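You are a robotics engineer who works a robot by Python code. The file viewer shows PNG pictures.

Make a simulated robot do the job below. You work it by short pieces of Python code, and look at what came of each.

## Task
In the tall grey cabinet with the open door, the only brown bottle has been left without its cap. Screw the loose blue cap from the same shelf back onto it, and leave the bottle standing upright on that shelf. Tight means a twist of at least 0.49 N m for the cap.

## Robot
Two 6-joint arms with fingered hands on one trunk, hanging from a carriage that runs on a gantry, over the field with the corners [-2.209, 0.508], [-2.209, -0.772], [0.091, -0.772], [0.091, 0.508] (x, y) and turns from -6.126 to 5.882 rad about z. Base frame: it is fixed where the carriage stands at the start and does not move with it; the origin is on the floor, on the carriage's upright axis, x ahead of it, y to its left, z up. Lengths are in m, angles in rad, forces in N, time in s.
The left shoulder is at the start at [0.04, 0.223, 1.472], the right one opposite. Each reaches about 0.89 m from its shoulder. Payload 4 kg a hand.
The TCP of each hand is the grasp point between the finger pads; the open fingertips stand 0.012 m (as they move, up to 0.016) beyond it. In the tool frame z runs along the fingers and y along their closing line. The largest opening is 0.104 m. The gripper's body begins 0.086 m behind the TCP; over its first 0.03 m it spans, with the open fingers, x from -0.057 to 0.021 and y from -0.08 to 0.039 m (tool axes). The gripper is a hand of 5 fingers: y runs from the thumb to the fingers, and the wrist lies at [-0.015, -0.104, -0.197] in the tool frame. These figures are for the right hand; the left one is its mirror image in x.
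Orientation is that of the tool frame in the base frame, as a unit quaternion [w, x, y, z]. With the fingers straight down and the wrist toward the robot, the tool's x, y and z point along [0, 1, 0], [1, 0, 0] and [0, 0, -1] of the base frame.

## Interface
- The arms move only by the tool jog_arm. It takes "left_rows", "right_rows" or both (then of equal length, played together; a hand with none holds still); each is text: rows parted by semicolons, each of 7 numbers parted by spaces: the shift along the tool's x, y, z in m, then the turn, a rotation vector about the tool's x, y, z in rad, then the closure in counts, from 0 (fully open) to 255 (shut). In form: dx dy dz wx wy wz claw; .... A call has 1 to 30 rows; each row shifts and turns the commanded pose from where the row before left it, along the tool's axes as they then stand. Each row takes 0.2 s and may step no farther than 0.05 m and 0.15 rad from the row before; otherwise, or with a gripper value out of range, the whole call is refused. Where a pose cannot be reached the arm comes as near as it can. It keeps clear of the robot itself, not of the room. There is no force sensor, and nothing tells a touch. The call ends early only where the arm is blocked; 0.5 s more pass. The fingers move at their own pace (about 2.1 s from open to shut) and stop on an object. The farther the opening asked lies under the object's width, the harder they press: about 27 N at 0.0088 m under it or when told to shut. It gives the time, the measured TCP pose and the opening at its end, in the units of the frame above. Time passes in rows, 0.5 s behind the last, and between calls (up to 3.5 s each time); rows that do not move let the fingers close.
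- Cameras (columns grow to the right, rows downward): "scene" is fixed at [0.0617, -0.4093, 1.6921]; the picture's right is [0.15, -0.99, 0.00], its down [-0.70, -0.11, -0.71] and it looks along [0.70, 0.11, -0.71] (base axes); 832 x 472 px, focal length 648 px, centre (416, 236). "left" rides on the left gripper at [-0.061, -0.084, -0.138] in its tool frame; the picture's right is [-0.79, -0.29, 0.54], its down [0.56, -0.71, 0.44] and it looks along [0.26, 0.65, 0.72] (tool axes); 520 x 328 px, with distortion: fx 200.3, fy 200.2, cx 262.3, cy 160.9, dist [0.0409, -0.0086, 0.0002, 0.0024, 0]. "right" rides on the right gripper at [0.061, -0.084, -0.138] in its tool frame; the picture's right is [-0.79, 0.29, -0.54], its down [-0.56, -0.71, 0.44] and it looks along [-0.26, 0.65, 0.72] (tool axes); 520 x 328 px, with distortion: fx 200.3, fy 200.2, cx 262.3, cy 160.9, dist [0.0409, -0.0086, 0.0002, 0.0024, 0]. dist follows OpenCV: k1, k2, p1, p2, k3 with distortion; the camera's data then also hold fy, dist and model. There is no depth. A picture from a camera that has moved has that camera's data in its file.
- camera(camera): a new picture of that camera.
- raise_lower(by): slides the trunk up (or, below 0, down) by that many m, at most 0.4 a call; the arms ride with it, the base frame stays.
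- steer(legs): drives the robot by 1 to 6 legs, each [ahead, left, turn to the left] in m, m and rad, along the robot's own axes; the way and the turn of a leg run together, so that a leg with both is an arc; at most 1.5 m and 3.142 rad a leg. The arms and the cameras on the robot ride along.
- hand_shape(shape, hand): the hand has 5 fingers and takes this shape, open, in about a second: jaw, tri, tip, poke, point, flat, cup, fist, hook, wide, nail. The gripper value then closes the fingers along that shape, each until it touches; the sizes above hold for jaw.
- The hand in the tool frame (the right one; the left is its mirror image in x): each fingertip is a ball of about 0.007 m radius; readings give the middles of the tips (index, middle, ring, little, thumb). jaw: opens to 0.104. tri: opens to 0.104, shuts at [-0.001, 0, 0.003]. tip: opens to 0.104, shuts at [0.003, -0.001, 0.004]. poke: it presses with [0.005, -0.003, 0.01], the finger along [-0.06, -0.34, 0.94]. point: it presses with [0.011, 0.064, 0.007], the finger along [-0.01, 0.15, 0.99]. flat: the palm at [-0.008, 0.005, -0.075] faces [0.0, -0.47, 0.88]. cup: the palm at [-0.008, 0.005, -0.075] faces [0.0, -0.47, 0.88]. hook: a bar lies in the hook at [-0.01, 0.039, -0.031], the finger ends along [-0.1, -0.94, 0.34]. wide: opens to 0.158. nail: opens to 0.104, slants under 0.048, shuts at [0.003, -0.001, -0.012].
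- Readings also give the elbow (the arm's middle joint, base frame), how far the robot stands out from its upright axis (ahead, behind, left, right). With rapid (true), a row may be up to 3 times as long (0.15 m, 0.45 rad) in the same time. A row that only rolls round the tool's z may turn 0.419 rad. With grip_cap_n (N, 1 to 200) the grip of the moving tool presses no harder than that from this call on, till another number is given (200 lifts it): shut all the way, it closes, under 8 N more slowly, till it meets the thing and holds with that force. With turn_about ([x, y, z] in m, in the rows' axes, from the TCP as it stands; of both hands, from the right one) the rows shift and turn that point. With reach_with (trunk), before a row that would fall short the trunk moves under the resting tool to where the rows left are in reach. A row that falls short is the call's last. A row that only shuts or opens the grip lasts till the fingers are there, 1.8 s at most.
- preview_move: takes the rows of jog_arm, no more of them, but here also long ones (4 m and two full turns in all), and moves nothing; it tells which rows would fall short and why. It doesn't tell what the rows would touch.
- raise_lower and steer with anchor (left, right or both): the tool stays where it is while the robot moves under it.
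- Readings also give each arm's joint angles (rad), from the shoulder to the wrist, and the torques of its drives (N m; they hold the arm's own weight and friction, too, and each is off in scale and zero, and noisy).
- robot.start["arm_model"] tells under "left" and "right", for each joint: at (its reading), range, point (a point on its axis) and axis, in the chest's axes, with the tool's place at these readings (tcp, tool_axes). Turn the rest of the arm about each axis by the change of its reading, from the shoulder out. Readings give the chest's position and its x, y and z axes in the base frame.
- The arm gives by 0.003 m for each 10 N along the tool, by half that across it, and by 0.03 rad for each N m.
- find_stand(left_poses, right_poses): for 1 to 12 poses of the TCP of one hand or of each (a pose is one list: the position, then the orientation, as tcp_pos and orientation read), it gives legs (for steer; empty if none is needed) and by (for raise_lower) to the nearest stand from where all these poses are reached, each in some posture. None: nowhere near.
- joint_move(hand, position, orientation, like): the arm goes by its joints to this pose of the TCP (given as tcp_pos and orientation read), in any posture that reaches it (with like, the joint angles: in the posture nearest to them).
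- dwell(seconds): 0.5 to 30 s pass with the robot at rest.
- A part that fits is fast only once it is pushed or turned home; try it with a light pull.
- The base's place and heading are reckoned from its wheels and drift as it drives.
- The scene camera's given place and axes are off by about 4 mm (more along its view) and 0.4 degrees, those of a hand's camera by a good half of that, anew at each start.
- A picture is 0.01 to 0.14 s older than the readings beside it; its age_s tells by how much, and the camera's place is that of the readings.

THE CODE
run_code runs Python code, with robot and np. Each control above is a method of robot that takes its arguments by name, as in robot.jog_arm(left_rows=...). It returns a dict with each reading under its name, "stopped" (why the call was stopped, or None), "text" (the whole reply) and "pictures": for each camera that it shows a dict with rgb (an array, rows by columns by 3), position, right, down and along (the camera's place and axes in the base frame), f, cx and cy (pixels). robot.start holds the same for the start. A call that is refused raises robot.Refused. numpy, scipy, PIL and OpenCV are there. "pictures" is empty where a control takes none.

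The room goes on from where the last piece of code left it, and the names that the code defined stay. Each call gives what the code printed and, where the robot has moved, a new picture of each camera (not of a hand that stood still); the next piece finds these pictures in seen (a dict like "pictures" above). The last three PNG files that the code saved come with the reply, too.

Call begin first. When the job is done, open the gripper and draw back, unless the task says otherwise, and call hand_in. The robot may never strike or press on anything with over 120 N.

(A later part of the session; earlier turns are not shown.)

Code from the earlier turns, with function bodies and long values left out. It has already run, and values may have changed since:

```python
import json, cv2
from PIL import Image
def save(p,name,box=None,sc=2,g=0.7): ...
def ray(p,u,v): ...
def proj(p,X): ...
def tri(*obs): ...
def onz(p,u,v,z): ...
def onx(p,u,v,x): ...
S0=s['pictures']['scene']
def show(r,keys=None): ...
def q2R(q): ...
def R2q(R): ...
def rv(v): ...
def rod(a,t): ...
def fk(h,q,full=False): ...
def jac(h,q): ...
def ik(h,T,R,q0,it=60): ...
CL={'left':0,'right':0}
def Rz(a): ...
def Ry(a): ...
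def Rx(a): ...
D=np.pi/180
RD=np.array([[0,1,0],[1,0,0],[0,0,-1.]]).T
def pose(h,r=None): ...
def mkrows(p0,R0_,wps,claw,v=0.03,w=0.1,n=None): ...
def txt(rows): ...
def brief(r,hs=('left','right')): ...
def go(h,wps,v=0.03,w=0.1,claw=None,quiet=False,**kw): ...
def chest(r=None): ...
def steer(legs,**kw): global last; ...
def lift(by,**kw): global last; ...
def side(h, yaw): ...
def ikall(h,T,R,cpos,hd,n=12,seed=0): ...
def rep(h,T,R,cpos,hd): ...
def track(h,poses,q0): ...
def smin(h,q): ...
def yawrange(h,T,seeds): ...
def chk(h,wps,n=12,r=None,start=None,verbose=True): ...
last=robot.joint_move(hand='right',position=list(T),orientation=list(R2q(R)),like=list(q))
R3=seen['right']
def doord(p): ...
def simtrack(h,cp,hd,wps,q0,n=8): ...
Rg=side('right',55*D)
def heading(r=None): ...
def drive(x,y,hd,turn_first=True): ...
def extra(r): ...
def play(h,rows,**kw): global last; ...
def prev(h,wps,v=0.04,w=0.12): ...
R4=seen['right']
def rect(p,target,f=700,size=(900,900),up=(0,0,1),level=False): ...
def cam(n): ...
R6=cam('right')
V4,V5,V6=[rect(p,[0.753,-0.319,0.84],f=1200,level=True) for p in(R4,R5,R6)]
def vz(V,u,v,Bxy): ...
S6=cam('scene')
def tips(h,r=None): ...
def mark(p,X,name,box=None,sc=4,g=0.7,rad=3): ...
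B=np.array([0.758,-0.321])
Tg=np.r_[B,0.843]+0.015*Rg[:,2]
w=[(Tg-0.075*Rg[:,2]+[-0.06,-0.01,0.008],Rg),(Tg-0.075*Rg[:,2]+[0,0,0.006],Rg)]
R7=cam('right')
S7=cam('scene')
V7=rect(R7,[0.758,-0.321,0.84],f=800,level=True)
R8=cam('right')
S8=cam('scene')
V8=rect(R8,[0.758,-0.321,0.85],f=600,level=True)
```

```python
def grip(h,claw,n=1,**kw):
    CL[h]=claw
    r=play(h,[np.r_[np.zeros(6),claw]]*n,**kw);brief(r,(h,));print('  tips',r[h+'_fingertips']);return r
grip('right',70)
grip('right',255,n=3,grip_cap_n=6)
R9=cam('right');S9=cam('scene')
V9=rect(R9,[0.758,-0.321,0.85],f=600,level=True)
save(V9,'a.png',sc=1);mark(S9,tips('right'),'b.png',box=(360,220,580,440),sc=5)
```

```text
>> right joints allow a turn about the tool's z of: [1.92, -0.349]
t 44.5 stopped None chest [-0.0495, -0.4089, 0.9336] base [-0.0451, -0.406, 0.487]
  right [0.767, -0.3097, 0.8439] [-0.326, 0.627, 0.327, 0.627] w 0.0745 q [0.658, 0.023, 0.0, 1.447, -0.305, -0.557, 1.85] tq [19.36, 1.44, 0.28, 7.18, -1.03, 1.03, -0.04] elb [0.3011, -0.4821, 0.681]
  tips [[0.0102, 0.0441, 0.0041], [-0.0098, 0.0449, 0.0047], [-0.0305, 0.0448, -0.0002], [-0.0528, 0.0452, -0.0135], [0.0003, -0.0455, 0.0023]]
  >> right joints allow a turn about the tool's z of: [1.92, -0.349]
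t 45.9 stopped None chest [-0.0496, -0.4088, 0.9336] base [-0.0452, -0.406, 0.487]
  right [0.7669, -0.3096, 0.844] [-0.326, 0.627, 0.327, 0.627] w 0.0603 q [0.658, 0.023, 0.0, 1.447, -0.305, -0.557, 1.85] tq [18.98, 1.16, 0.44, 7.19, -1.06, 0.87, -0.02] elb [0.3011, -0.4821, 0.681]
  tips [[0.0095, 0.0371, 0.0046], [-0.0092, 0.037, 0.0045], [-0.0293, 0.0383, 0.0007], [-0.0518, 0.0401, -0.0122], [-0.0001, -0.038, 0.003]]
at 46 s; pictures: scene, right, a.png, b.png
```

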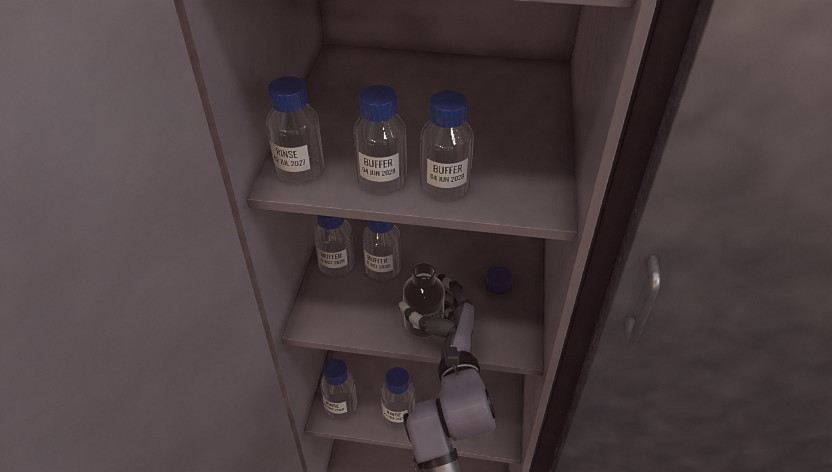

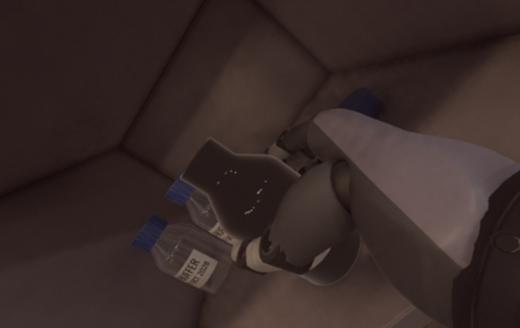

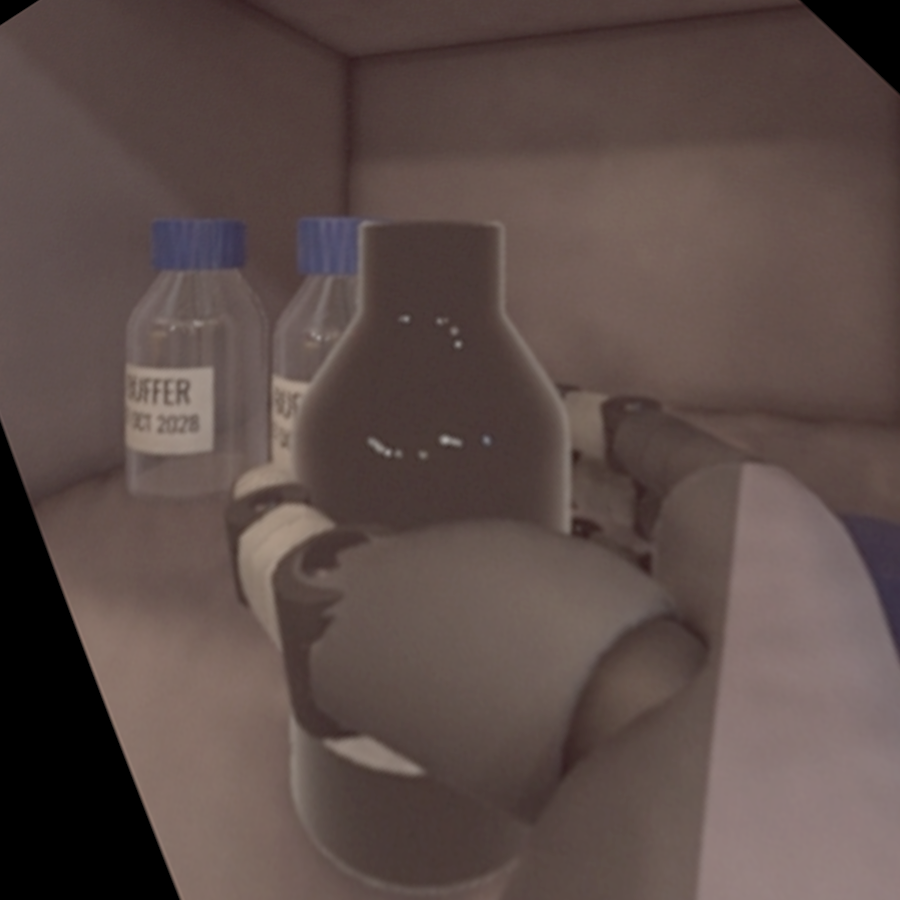

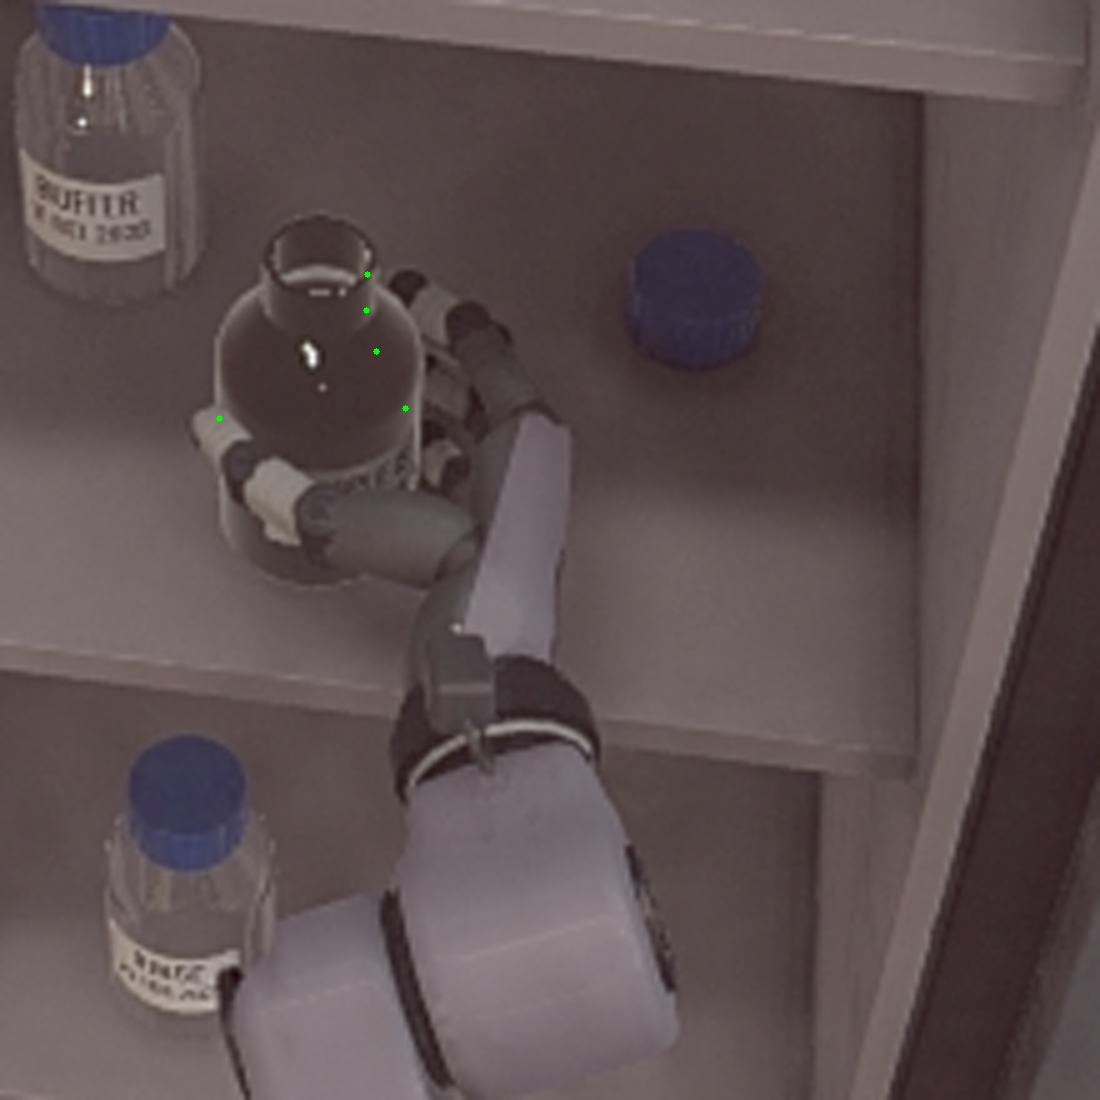

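```python
grip('right',255,n=2,grip_cap_n=200)
G0=last
R10=cam('right')
p,R=pose('right')
go('right',[(p+[0,0,0.015],R)],v=0.005)
print(last['right_fingertips'])
R11=cam('right');S11=cam('scene')
V10=rect(R10,[0.758,-0.321,0.85],f=600,level=True)
V11=rect(R11,[0.758,-0.321,0.865],f=600,level=True)
save(V10,'a.png',sc=1);save(V11,'b.png',sc=1)
```

```text
>> right joints allow a turn about the tool's z of: [1.92, -0.349]
t 46.7 stopped None chest [-0.0495, -0.4089, 0.9336] base [-0.0451, -0.406, 0.487]
  right [0.7671, -0.3097, 0.8441] [-0.326, 0.627, 0.328, 0.627] w 0.0539 q [0.658, 0.023, 0.0, 1.447, -0.305, -0.557, 1.847] tq [18.82, 1.71, 0.28, 6.78, -1.02, 0.97, 0.07] elb [0.3011, -0.4821, 0.681]
  tips [[0.0091, 0.0364, 0.0037], [-0.0108, 0.0357, 0.0041], [-0.0285, 0.0371, 0.0006], [-0.0507, 0.0383, -0.0122], [0.001, -0.0366, 0.003]]
  >> right joints allow a turn about the tool's z of: [1.92, -0.349]
t 48.0 stopped None chest [-0.0498, -0.409, 0.9336] base [-0.0451, -0.406, 0.487]
  right [0.7673, -0.3102, 0.8591] [-0.327, 0.627, 0.327, 0.627] w 0.0505 q [0.679, 0.024, 0.0, 1.466, -0.286, -0.597, 1.827] tq [21.96, 1.13, 0.3, 7.91, -1.19, 1.54, -0.03] elb [0.3059, -0.4825, 0.6861]
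  err [ 0.0002 -0.0005  0.    ] [0.0025 0.0013 0.    ]
[[0.0095, 0.0359, 0.0038], [-0.0101, 0.0353, 0.0036], [-0.0285, 0.0367, 0.0008], [-0.0507, 0.0383, -0.0122], [-0.0001, -0.0335, 0.0029]]
at 48 s; pictures: scene, right, a.png, b.png
```

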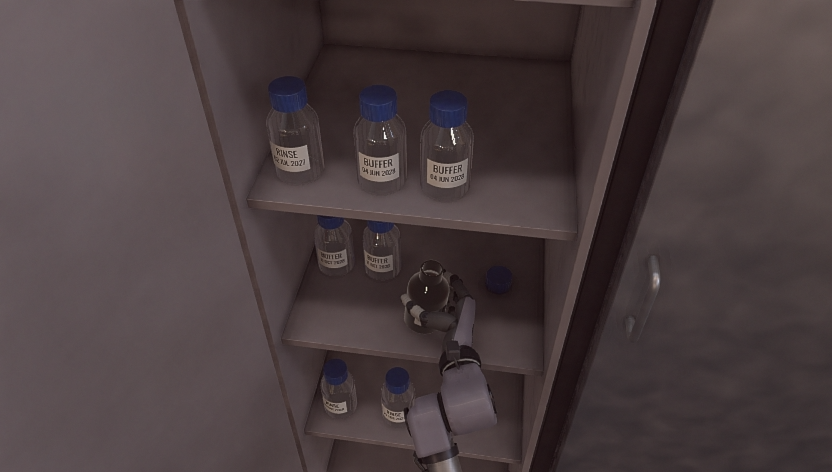

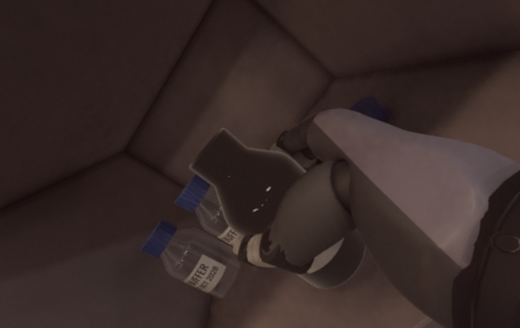

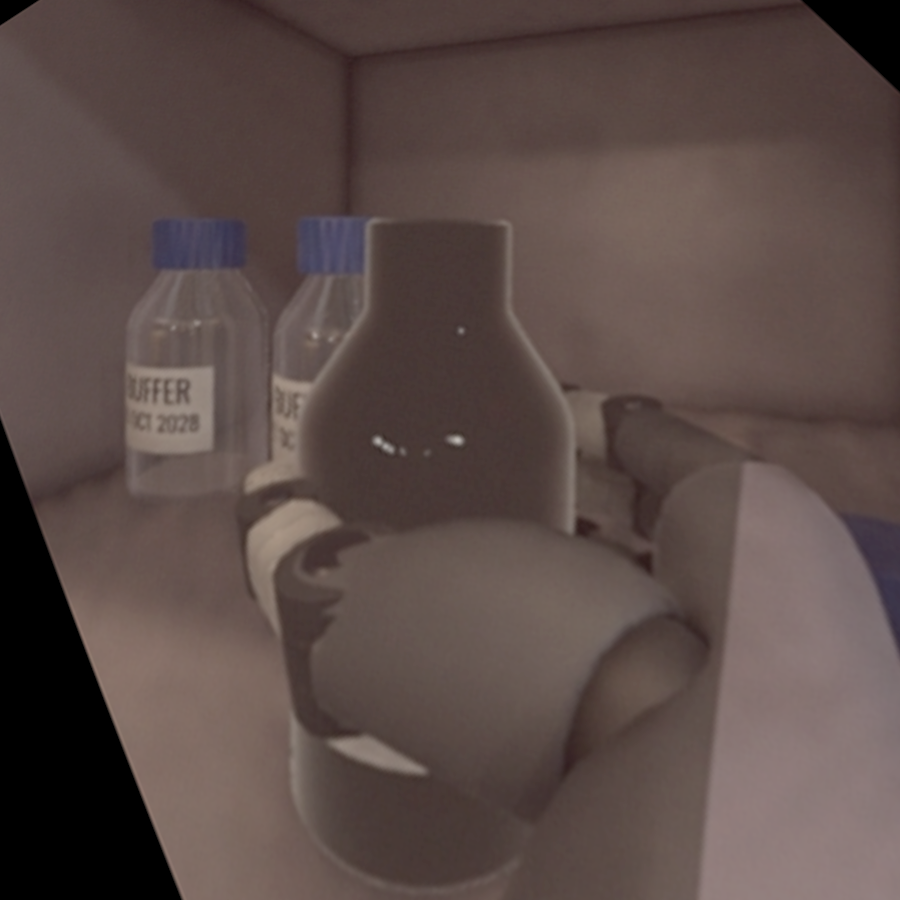

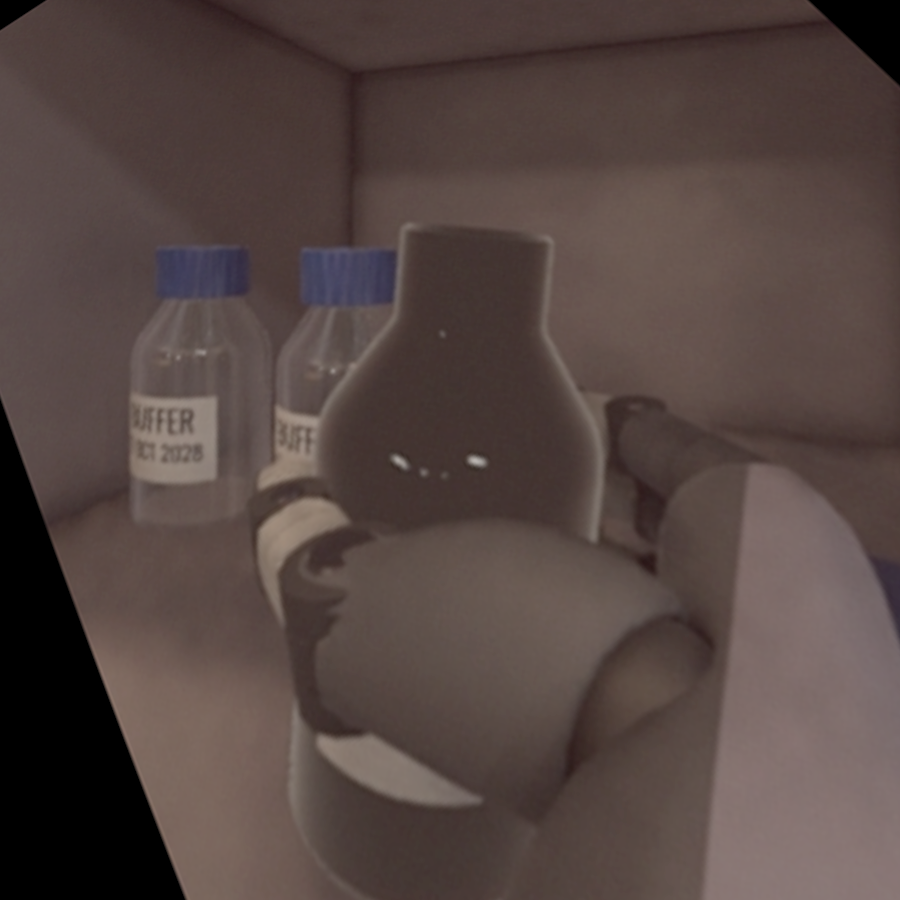

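```python
def dwell(t):
    global last
    last=robot.dwell(seconds=t);return last
dwell(5);brief(last,('right',));print(last['right_fingertips'])
R12=cam('right');S12=cam('scene')
V12=rect(R12,[0.758,-0.321,0.865],f=600,level=True)
save(V12,'a.png',sc=1);mark(S12,tips('right'),'b.png',box=(360,220,580,440),sc=5)
```

```text
t 53.0 stopped None chest [-0.0498, -0.4089, 0.9336] base [-0.0451, -0.406, 0.487]
  right [0.7676, -0.3104, 0.8578] [-0.327, 0.627, 0.327, 0.627] w 0.0506 q [0.681, 0.024, 0.0, 1.463, -0.286, -0.592, 1.829] tq [21.52, 1.49, 0.37, 8.25, -1.18, 1.49, 0.03] elb [0.3059, -0.4825, 0.6861]
[[0.0093, 0.0335, 0.004], [-0.0101, 0.0353, 0.0036], [-0.0285, 0.0367, 0.0008], [-0.0507, 0.0383, -0.0122], [-0.0001, -0.0335, 0.0029]]
at 53 s; pictures: scene, a.png, b.png
```

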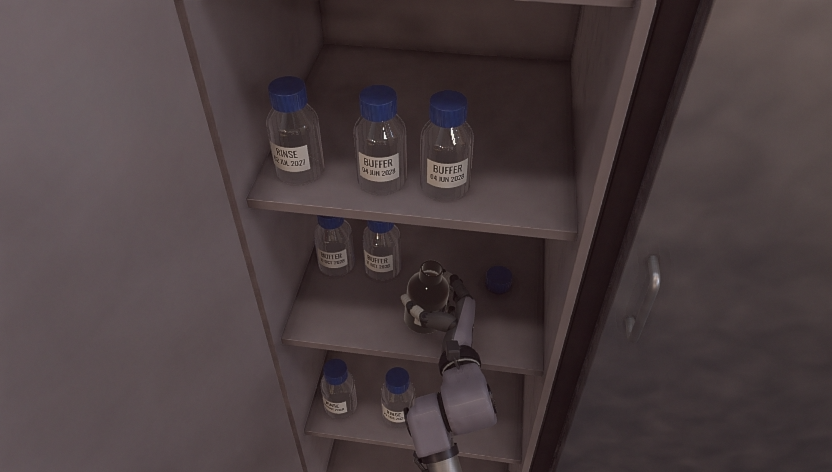

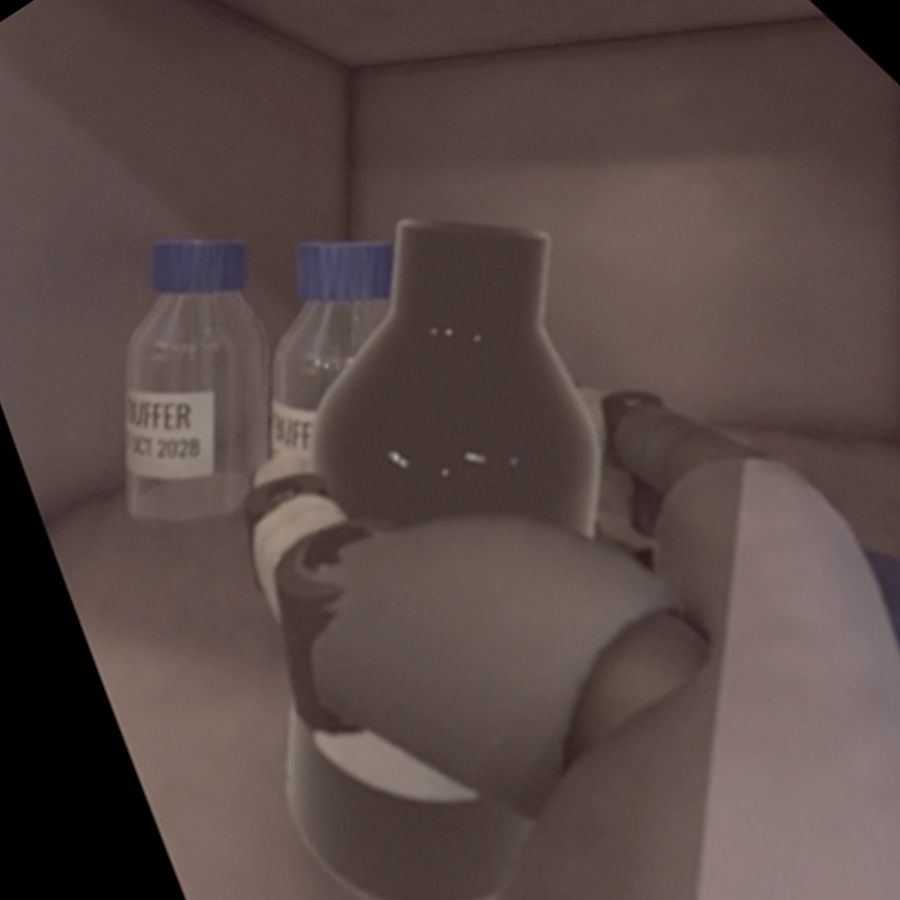

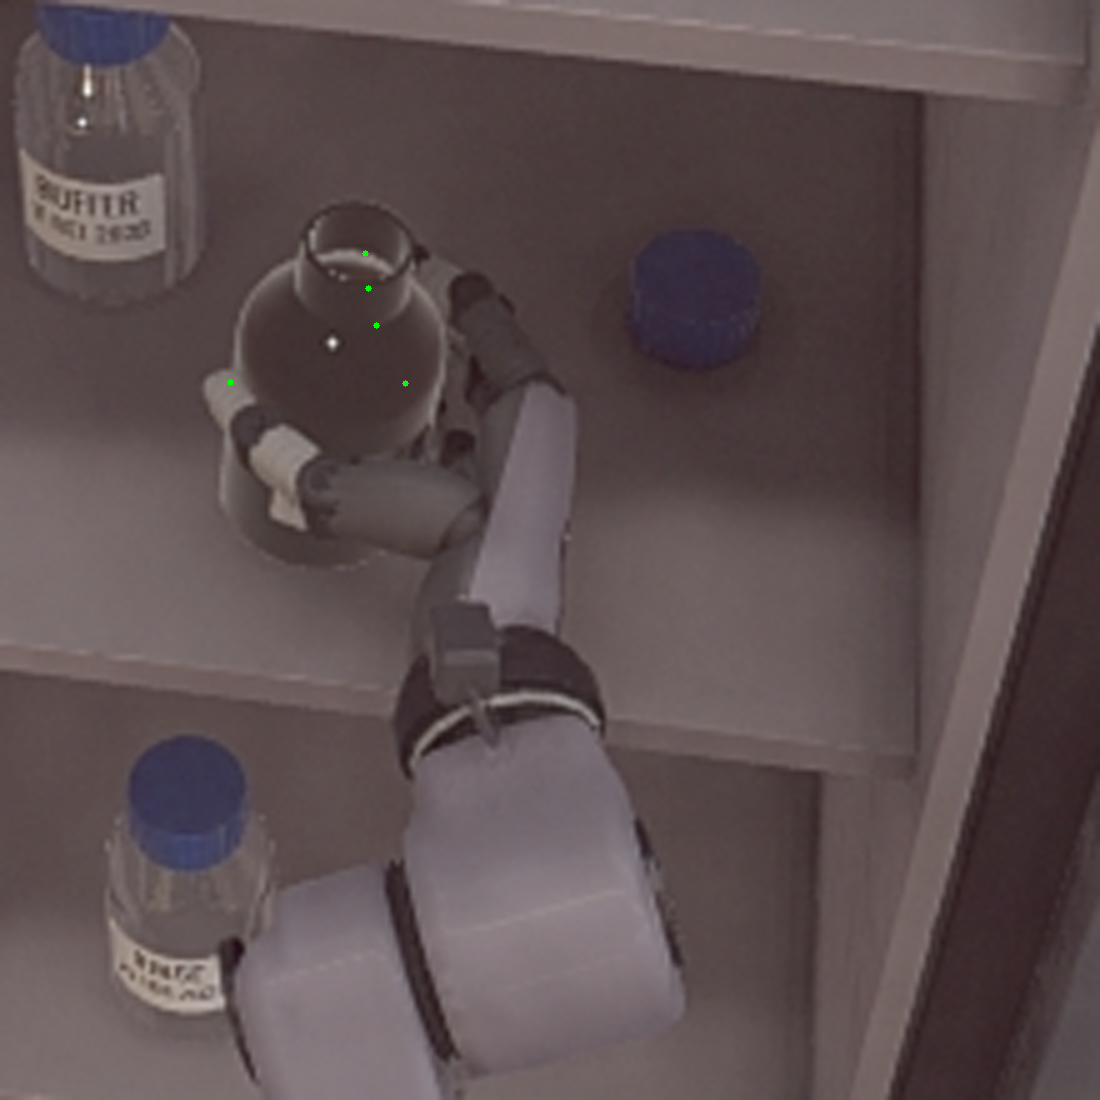

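```python
from scipy.optimize import least_squares
from scipy.ndimage import map_coordinates,gaussian_filter,gaussian_filter1d
def basis(a):
    u=np.cross(a,[0.3,0.9,0.1]);u/=np.linalg.norm(u);return u,np.cross(a,u)
def sil(p,M,a,dep,rad,sgn):
    # silhouette points of a cylinder at depths dep below M
    o=np.array(p['position']);v=o-M;v=v-a*(v@a);d=np.linalg.norm(v);v/=d;w=np.cross(a,v)
    cs=rad/d;n=cs*v+sgn*np.sqrt(1-cs*cs)*w
    return M-np.outer(dep,a)+rad*n,n
def circ(M,a,rad,n=48):
    u,v=basis(a);t=np.linspace(0,2*np.pi,n,endpoint=False);return M+rad*(np.outer(np.cos(t),u)+np.outer(np.sin(t),v))
RN,RB,HB=0.01875,0.0346,0.1345
def bottlepts(p,M,a):
    X=[circ(M,a,RN,24),circ(M-HB*a,a,RB,24)]
    for sg in(1,-1):
        X.append(sil(p,M,a,np.linspace(0,0.021,5),RN,sg)[0]);X.append(sil(p,M,a,np.linspace(0.05,0.13,9),RB,sg)[0])
    return np.vstack(X)
def linedist(p,u,v,M,a):
    o,d=ray(p,u,v);n=np.cross(d,a);n/=np.linalg.norm(n);return abs((M-o)@n)
def circdist(p,u,v,M,a,rad):
    uv=proj(p,circ(M,a,rad,720));return np.min(np.hypot(uv[:,0]-u,uv[:,1]-v))*np.linalg.norm(M-p['position'])/p['f']
def fitb(obs,M0,a0=np.array([0,0,1.])):
    def un(x):
        a=a0+np.array([x[3],x[4],0]);return M0+x[:3],a/np.linalg.norm(a)
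    def f(x):
        M,a=un(x);r=[]
        for p,kind,pts,wt in obs:
            for u,v in pts:
                if kind=='neck': r.append(wt*(linedist(p,u,v,M,a)-RN))
                elif kind=='body': r.append(wt*(linedist(p,u,v,M,a)-RB))
                elif kind=='rim': r.append(wt*circdist(p,u,v,M,a,RN))
                elif kind=='base': r.append(wt*circdist(p,u,v,M-HB*a,a,RB-0.001))
                elif kind=='top':
                    o,d=ray(p,u,v);e=(M-o)-d*((M-o)@d);r.extend(wt*e)
        return np.array(r)*1000
    s_=least_squares(f,np.zeros(5),diff_step=None,x_scale=[.001]*3+[.01]*2,jac='3-point')
    M,a=un(s_.x);print('M',M.round(4),'a',a.round(3),'tilt',np.degrees(np.arccos(a[2])).round(1),'rms',np.sqrt(np.mean(s_.fun**2)).round(2));return M,a
M8,a8=fitb([(V8,'neck',[(371,230),(371,300),(515,230),(515,300)],1),(V8,'body',[(304,460),(304,760),(581,440),(581,520)],1),(V8,'top',[(443,224)],1)],np.r_[B,0.907])
M12,a12=fitb([(V12,'neck',[(396,228),(391,305),(550,240),(544,320)],1),(V12,'body',[(312,445),(287,780),(602,465),(597,530)],1),(V12,'top',[(473,230)],1)],np.r_[B,0.92])
mark(S8,bottlepts(S8,M8,a8),'a.png',box=(380,240,500,360),sc=8)
mark(S12,bottlepts(S12,M12,a12),'b.png',box=(380,240,500,360),sc=8)
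mark(V12,bottlepts(V12,M12,a12),'c.png',sc=1)
```

```text
M [ 0.7649 -0.3164  0.9062] a [0.033 0.015 0.999] tilt 2.1 rms 0.13
M [ 0.7594 -0.3265  0.9192] a [ 0.025 -0.072  0.997] tilt 4.4 rms 0.06
at 53 s; pictures: a.png, b.png, c.png
```

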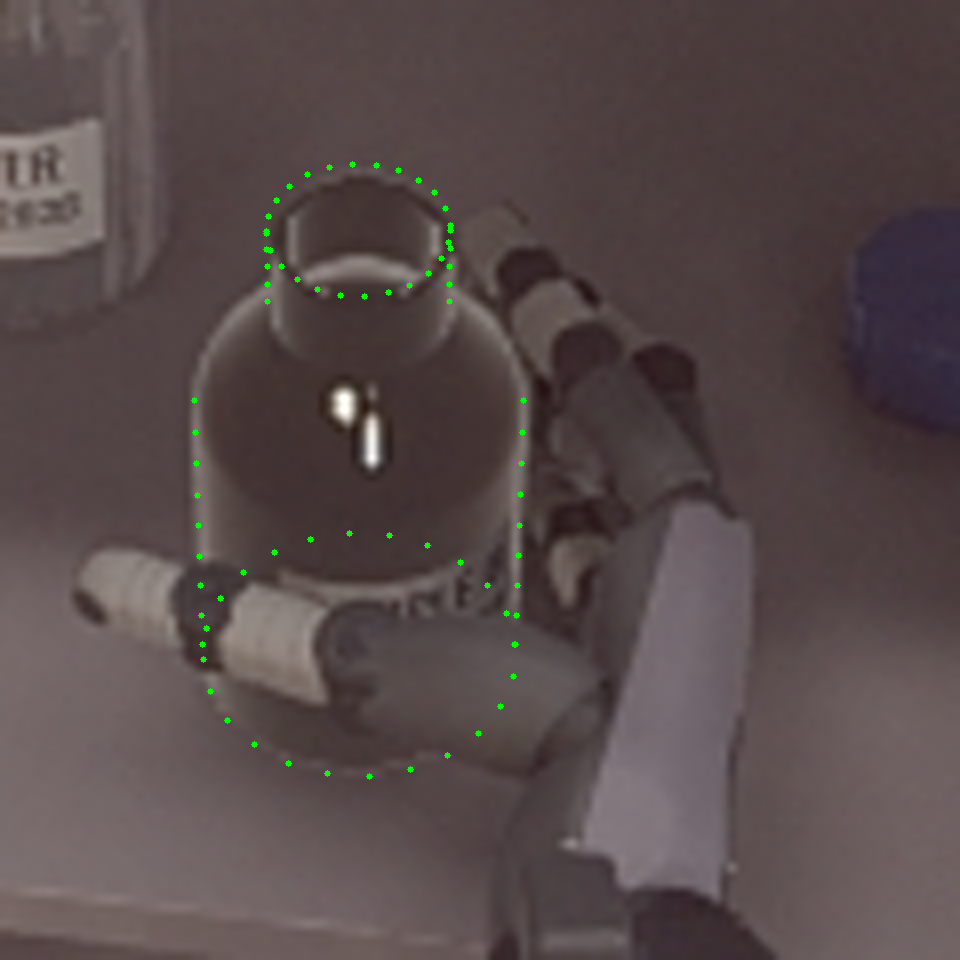

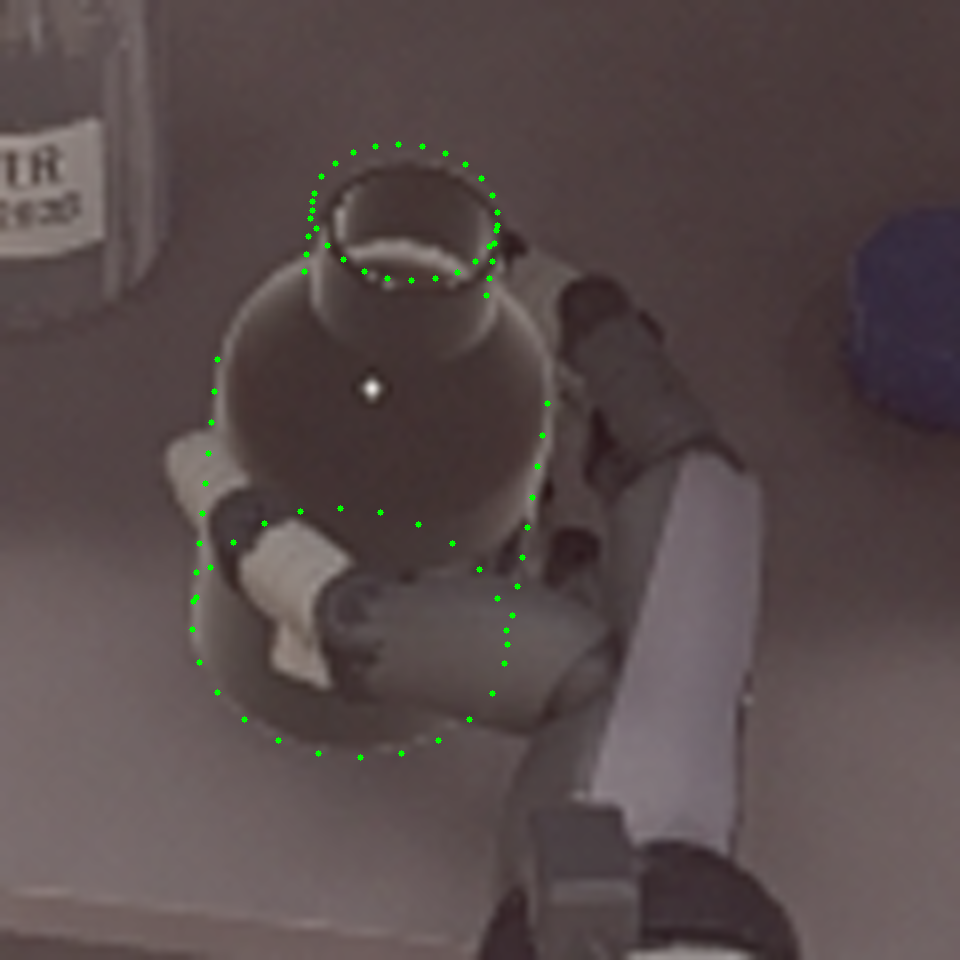

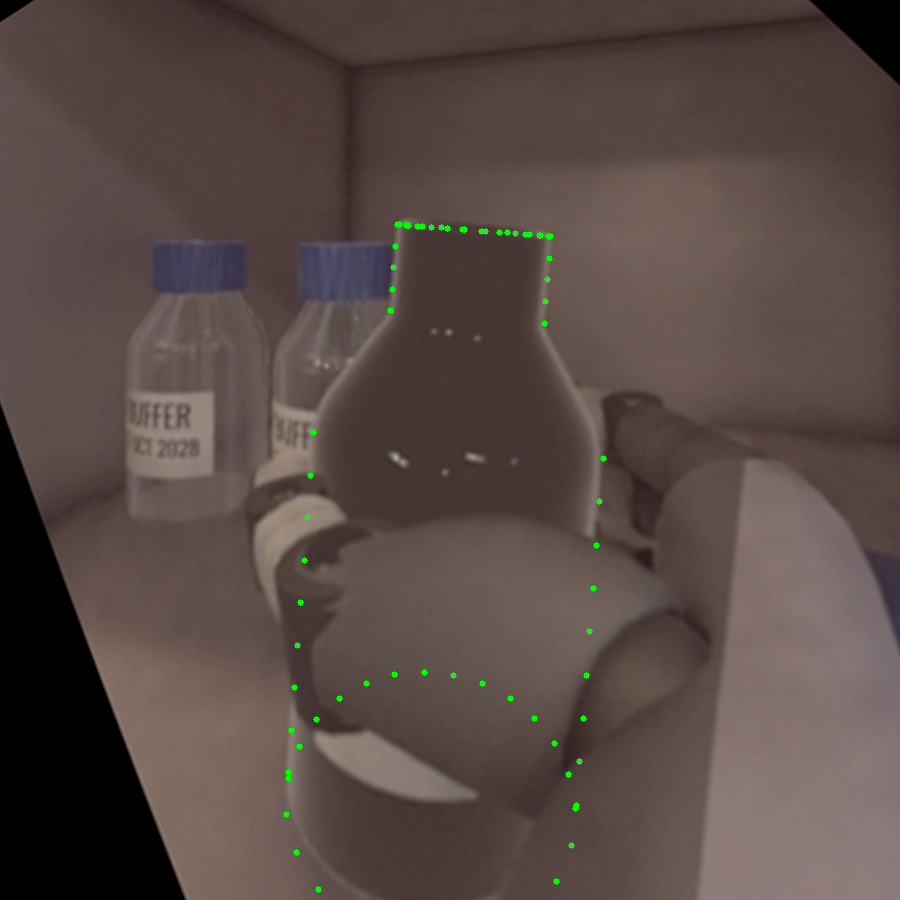

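```python
def align(a,b):
    a=np.array(a,float)/np.linalg.norm(a);b=np.array(b,float)/np.linalg.norm(b);c=np.cross(a,b);s_=np.linalg.norm(c)
    return np.eye(3) if s_<1e-9 else rod(c/s_,np.arctan2(s_,a@b))
RN=0.0183
p,R=pose('right')
aB=np.array([-0.012,-0.092,1]);aB/=np.linalg.norm(aB)
aT=R.T@aB;MT=R.T@(np.array([0.755,-0.329,0.919])-p);print(aT,MT)
Ru=align(aB,[0,0,1])@R
w=[(p+[0,0,0.008],Ru),(np.array([0.70,-0.335,0.868]),Ru)]
prev('right',w+[(np.array([0.62,-0.385,0.868]),Ru)])
go('right',w,v=0.008,w=0.02);print(last['right_fingertips'])
```

```text
[ 0.99572359  0.04263135 -0.08195793] [ 0.0612      0.00031314 -0.02246379]
every row is in reach
right fingertips at the last pose, as now bent (base frame): [[0.649, -0.399, 0.878], [0.65, -0.401, 0.86], [0.649, -0.406, 0.841], [0.643, -0.42, 0.82], [0.593, -0.362, 0.867]]
  >> right joints allow a turn about the tool's z of: [1.571, -0.873]
t 56.2 stopped None chest [-0.05, -0.4089, 0.9336] base [-0.0452, -0.406, 0.487]
  right [0.6986, -0.3351, 0.8683] [-0.298, 0.648, 0.349, 0.608] w 0.0499 q [0.55, -0.007, 0.0, 1.815, -0.25, -0.853, 1.658] tq [19.01, 2.09, 0.38, 7.12, -0.9, 1.59, -0.01] elb [0.2711, -0.4913, 0.6556]
  err [-0.0014 -0.0001  0.0003] [ 0.0015  0.0044 -0.0103]
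[[0.0093, 0.0335, 0.004], [-0.0104, 0.0345, 0.0039], [-0.0296, 0.0343, -0.0007], [-0.0515, 0.0382, -0.0111], [0.0015, -0.0348, 0.0032]]
at 56 s; pictures: scene, right
```

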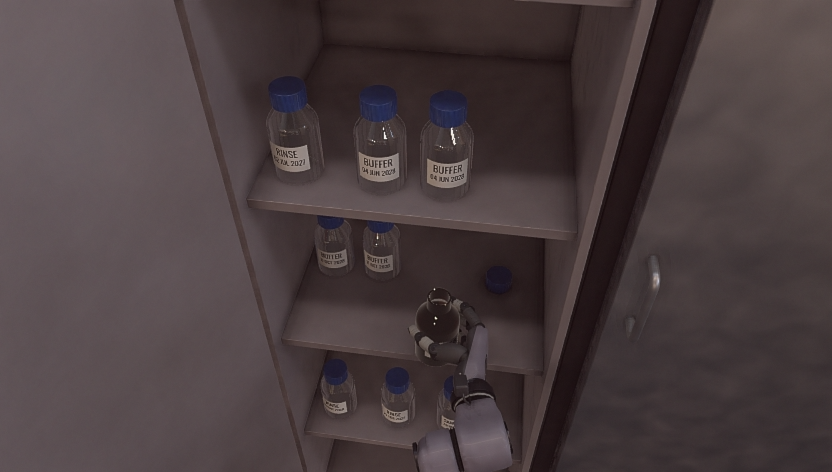

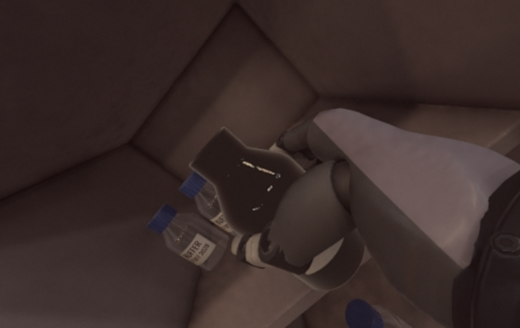

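```python
go('right',[(np.array([0.62,-0.385,0.868]),Ru)],v=0.01)
R13=cam('right')
print('cap top from scene',onz(S0,499,274.3,0.798),onz(S0,499,276.5,0.798))
print('cap V4+scene',tri((V4,826,569),(S0,499,274.3)))
Vc=rect(R4,[0.868,-0.442,0.785],f=2500,size=(700,500),level=True);save(Vc,'a.png',sc=1)
save(R3,'b.png',box=(120,0,260,170),sc=7)
save(R4,'c.png',box=(20,0,240,220),sc=5)
```

```text
>> right joints allow a turn about the tool's z of: [1.396, -1.047]
t 58.7 stopped None chest [-0.05, -0.4088, 0.9336] base [-0.0452, -0.406, 0.487]
  right [0.6207, -0.3845, 0.8674] [-0.303, 0.645, 0.355, 0.605] w 0.0496 q [0.353, 0.042, 0.0, 2.173, -0.178, -1.011, 1.634] tq [14.43, 2.51, 0.29, 6.59, -0.76, 1.62, 0.03] elb [0.2269, -0.5324, 0.621]
  err [ 0.0007  0.0005 -0.0006] [0.0004 0.0045 0.0074]
cap top from scene [ 0.8673 -0.4415  0.798 ] [ 0.8619 -0.4419  0.798 ]
cap V4+scene (array([ 0.871 , -0.4406,  0.7937]), [0.0011, 0.0011])
at 59 s; pictures: scene, right, a.png, b.png, c.png
```

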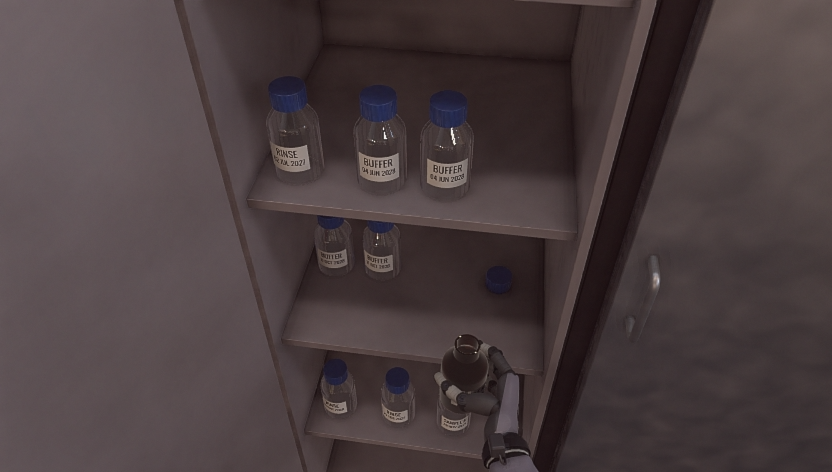

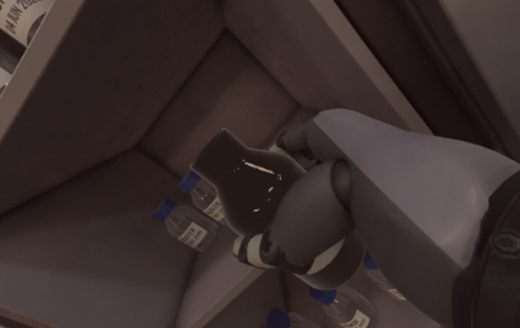

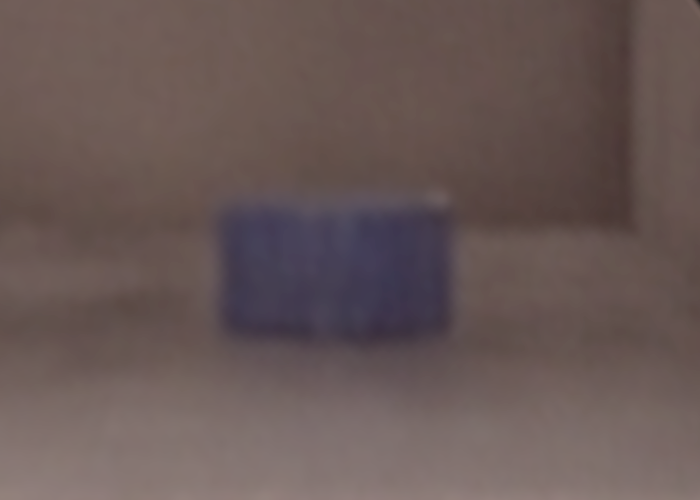

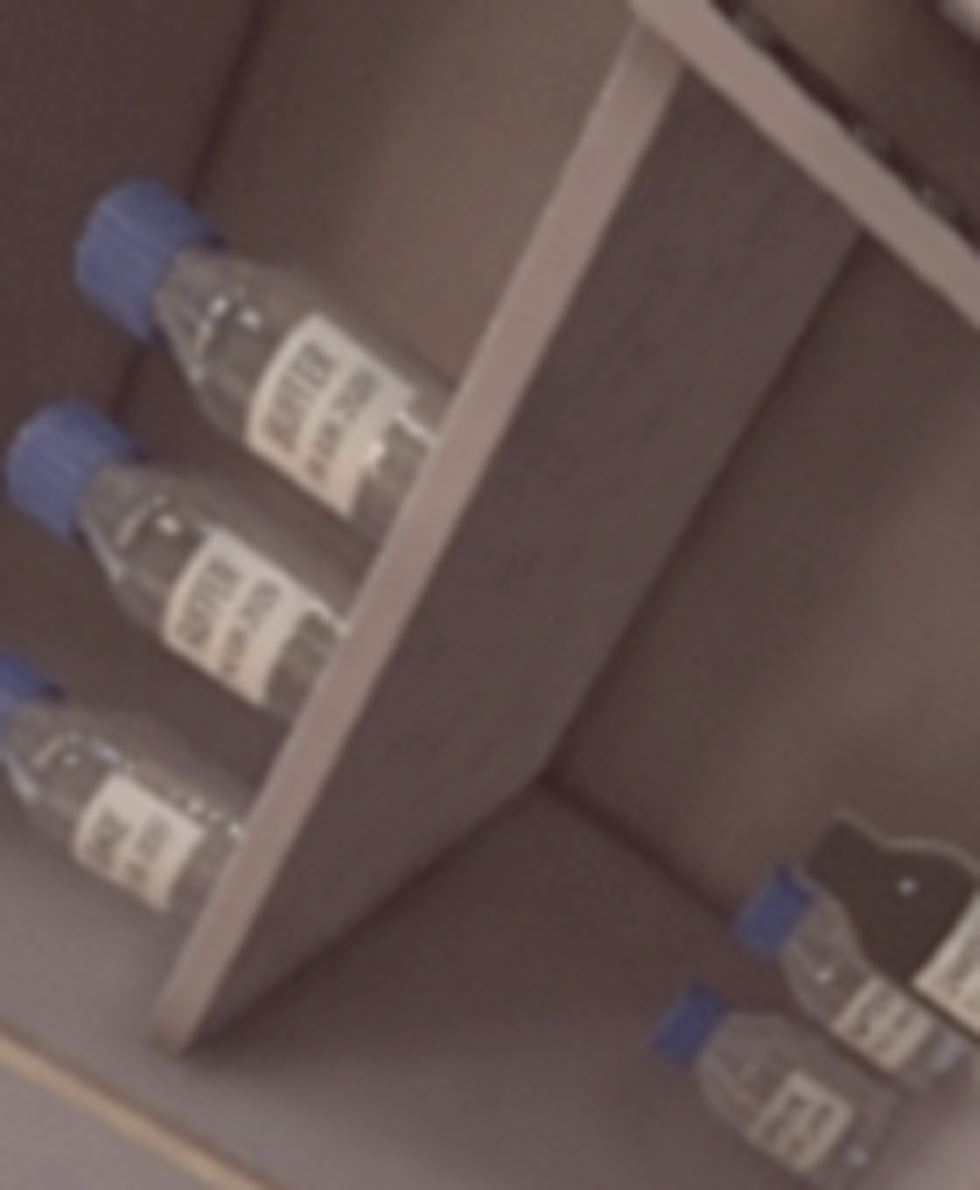

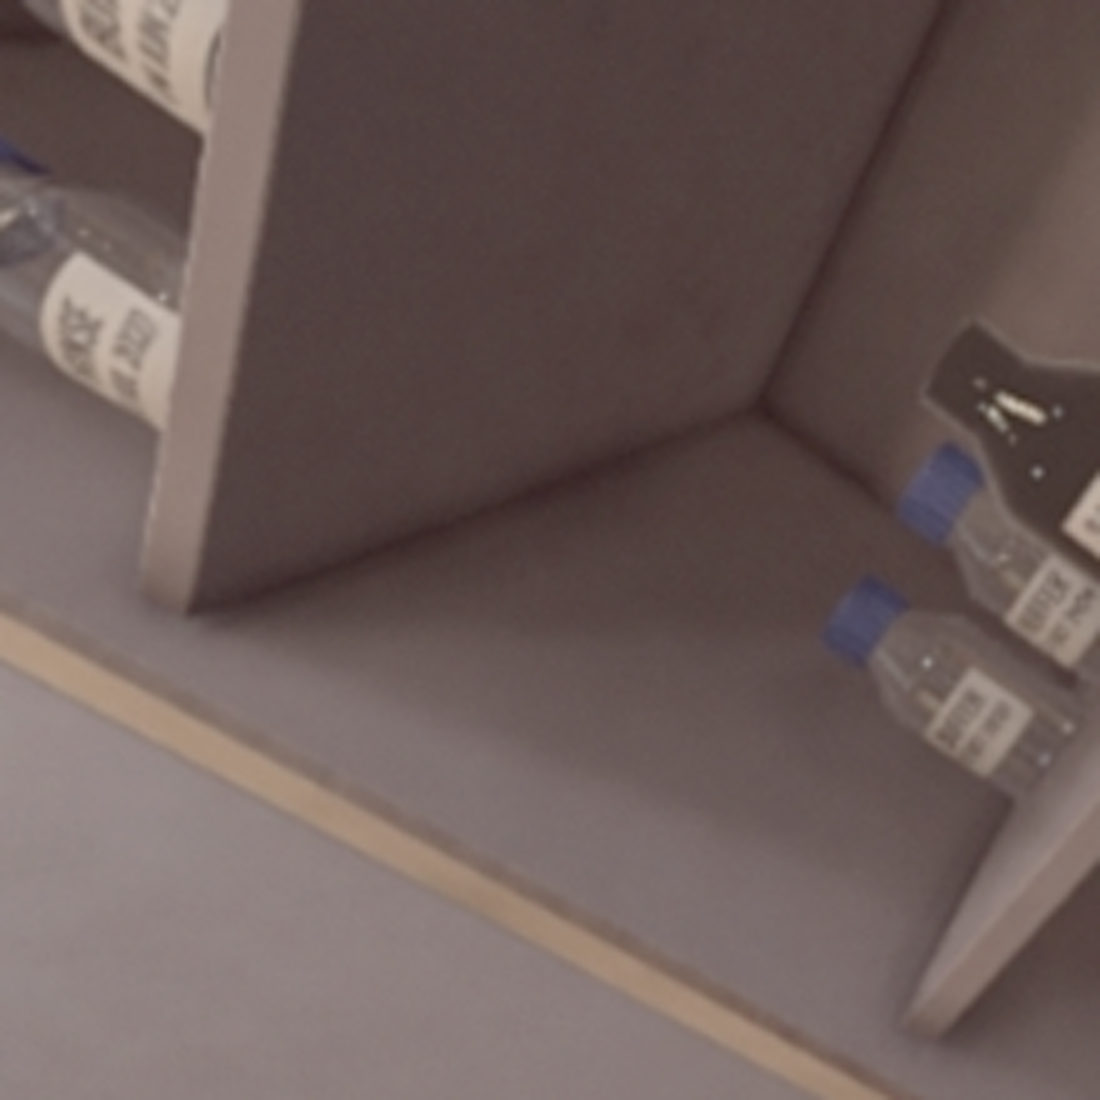

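```python
print('upper under L',tri((R3,120+180/7-.5,1057/7-.5),(R4,20+187/5-.5,613/5-.5),(S0,248.5,205)))
print('mid top L',tri((R4,20+905/5-.5,1020/5-.5),(S0,283,338)))
print('mid top R',tri((R4,170+982/5-.5,55/5-.5),(S0,543,368.5)))
XF,YR,YL,ZS,ZU=0.685,-0.524,-0.087,0.773,1.075
def boxd(p,lo,hi):
    d=np.maximum(np.maximum(np.array(lo)-p,p-np.array(hi)),0);n=np.linalg.norm(d,axis=-1)
    return np.where(n>0,n,-np.min(np.minimum(p-np.array(lo),np.array(hi)-p),axis=-1))
BOX={'upper':([XF,YR,ZU],[1.2,YL,ZU+0.02]),'shelf':([XF,YR,ZS-0.02],[1.2,YL,ZS]),'right':([0.665,-1.2,0],[1.2,YR,2]),'left':([0.665,YL,0],[1.2,YL+0.03,2]),
 'b1':([0.83,-0.262,ZS],[0.905,-0.105,0.915]),'ub':([0.72,-0.39,1.095],[0.80,-0.1,1.25])}
def spheres(h,q,cp,Rc):
    T,R,P,A=fk(h,q,True);m=1 if h=='right' else -1
    W=P[4];ax=A[4];F=P[3]+A[3]*((W-P[3])@A[3]);o=(F-W)/np.linalg.norm(F-W)
    S_=[(W-o*0.012,0.046,'wr'),(W+o*0.025,0.046,'wr'),(W+o*0.06,0.046,'fork')]
    for t in np.linspace(0.15,1,7): S_.append((F+(P[2]-F)*t,0.048,'fore'))
    for t in np.linspace(0,1,6): S_.append((P[2]+(P[1]-P[2])*t,0.06,'upper'))
    for t in(0.04,0.08): S_.append((W+R@np.array([0,0.602,0.799])*t,0.036,'ring'))
    for x,y,z,r_,n in[(0.061,-0.09,-0.145,0.022,'cam'),(-0.0,0.01,-0.09,0.025,'hand'),(-0.035,0.01,-0.09,0.025,'hand'),(0.01,0.06,-0.04,0.014,'fing'),(-0.048,0.055,-0.04,0.012,'fing')]:
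        S_.append((T+R@np.array([m*x,y,z]),r_,n))
    return [(Rc@p+cp,r_,n) for p,r_,n in S_]
def clear(h,q,cp,Rc):
    S_=spheres(h,q,cp,Rc);X=np.array([s_[0] for s_ in S_]);rr=np.array([s_[1] for s_ in S_]);out={}
    for k,(lo,hi) in BOX.items():
        d=boxd(X,lo,hi)-rr;i=d.argmin();out[k]=(round(float(d[i]),3),S_[i][2])
    d=np.array([abs(doord(x)) for x in X])-rr;out['door']=(round(float(d.min()),3),S_[d.argmin()][2])
    return out
C=np.array([0.869,-0.441,0.792])
res=[]
for cy in(-0.45,-0.5,-0.55,-0.6):
 for hd in(-20,-30,-40):
  for cz in(1.1,1.2,1.3):
   for yaw in(-15,-30):
    cp=np.array([0.08,cy,cz]);Rc=Rz(hd*D)
    q,e,er=ik('left',Rc.T@(C+[0,0,0.01]-cp),Rc.T@Rz(yaw*D)@RD,[0.56,0.3,0,1.2,0.2,-1.14,0])
    if e>1e-3: continue
    cl=clear('left',q,cp,Rc);res.append((min(v[0] for k,v in cl.items() if k!='shelf'),cy,hd,cz,yaw,q.round(2),cl))
res.sort(key=lambda t:-t[0])
for t in res[:12]: print(t[:6],t[6]['upper'],t[6]['right'],t[6]['door'])
```

```text
upper under L (array([ 0.6922, -0.0758,  1.0777]), [0.0007, 0.0007, 0.0003])
mid top L (array([ 0.6882, -0.0809,  0.7704]), [0.0001, 0.0001])
mid top R (array([ 0.6949, -0.526 ,  0.7687]), [0.002, 0.002])
(0.029, -0.45, -40, 1.1, -30, array([ 0.55,  0.6 ,  0.  ,  1.49,  0.5 , -1.41,  0.11])) (0.029, 'wr') (0.03, 'fing') (0.185, 'upper')
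(0.029, -0.45, -40, 1.2, -30, array([ 0.46,  0.53,  0.  ,  1.33,  0.45, -1.17,  0.05])) (0.029, 'wr') (0.03, 'fing') (0.198, 'upper')
(0.029, -0.5, -40, 1.1, -30, array([ 0.44,  0.76,  0.  ,  1.54,  0.66, -1.35,  0.14])) (0.029, 'wr') (0.03, 'fing') (0.178, 'upper')
(0.029, -0.5, -40, 1.2, -30, array([ 0.37,  0.66,  0.  ,  1.38,  0.58, -1.14,  0.06])) (0.029, 'wr') (0.03, 'fing') (0.2, 'upper')
(0.029, -0.55, -40, 1.1, -30, array([ 0.31,  0.94,  0.  ,  1.57,  0.83, -1.25,  0.17])) (0.029, 'wr') (0.03, 'fing') (0.172, 'upper')
(0.029, -0.55, -40, 1.2, -30, array([ 0.27,  0.79,  0.  ,  1.4 ,  0.73, -1.07,  0.06])) (0.029, 'wr') (0.03, 'fing') (0.203, 'upper')
(0.029, -0.6, -40, 1.2, -30, array([ 0.16,  0.92,  0.  ,  1.4 ,  0.88, -0.98,  0.05])) (0.029, 'fore') (0.03, 'fing') (0.21, 'upper')
(0.028, -0.6, -40, 1.1, -30, array([ 0.14,  1.14,  0.  ,  1.57,  1.02, -1.08,  0.19])) (0.028, 'wr') (0.03, 'fing') (0.171, 'upper')
(0.027, -0.45, -30, 1.1, -30, array([ 0.78,  0.29,  0.  ,  1.26,  0.29, -1.41, -0.09])) (0.027, 'fork') (0.03, 'fing') (0.239, 'upper')
(0.026, -0.5, -30, 1.1, -30, array([ 0.72,  0.4 ,  0.  ,  1.33,  0.41, -1.42, -0.1 ])) (0.026, 'fork') (0.03, 'fing') (0.245, 'upper')
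(0.026, -0.55, -30, 1.1, -30, array([ 0.66,  0.53,  0.  ,  1.37,  0.53, -1.41, -0.1 ])) (0.026, 'fork') (0.03, 'fing') (0.251, 'upper')
(0.026, -0.6, -30, 1.1, -30, array([ 0.6 ,  0.65,  0.  ,  1.38,  0.66, -1.38, -0.12])) (0.026, 'fork') (0.03, 'fing') (0.258, 'upper')
at 59 s; pictures: none, as the robot has not moved
```

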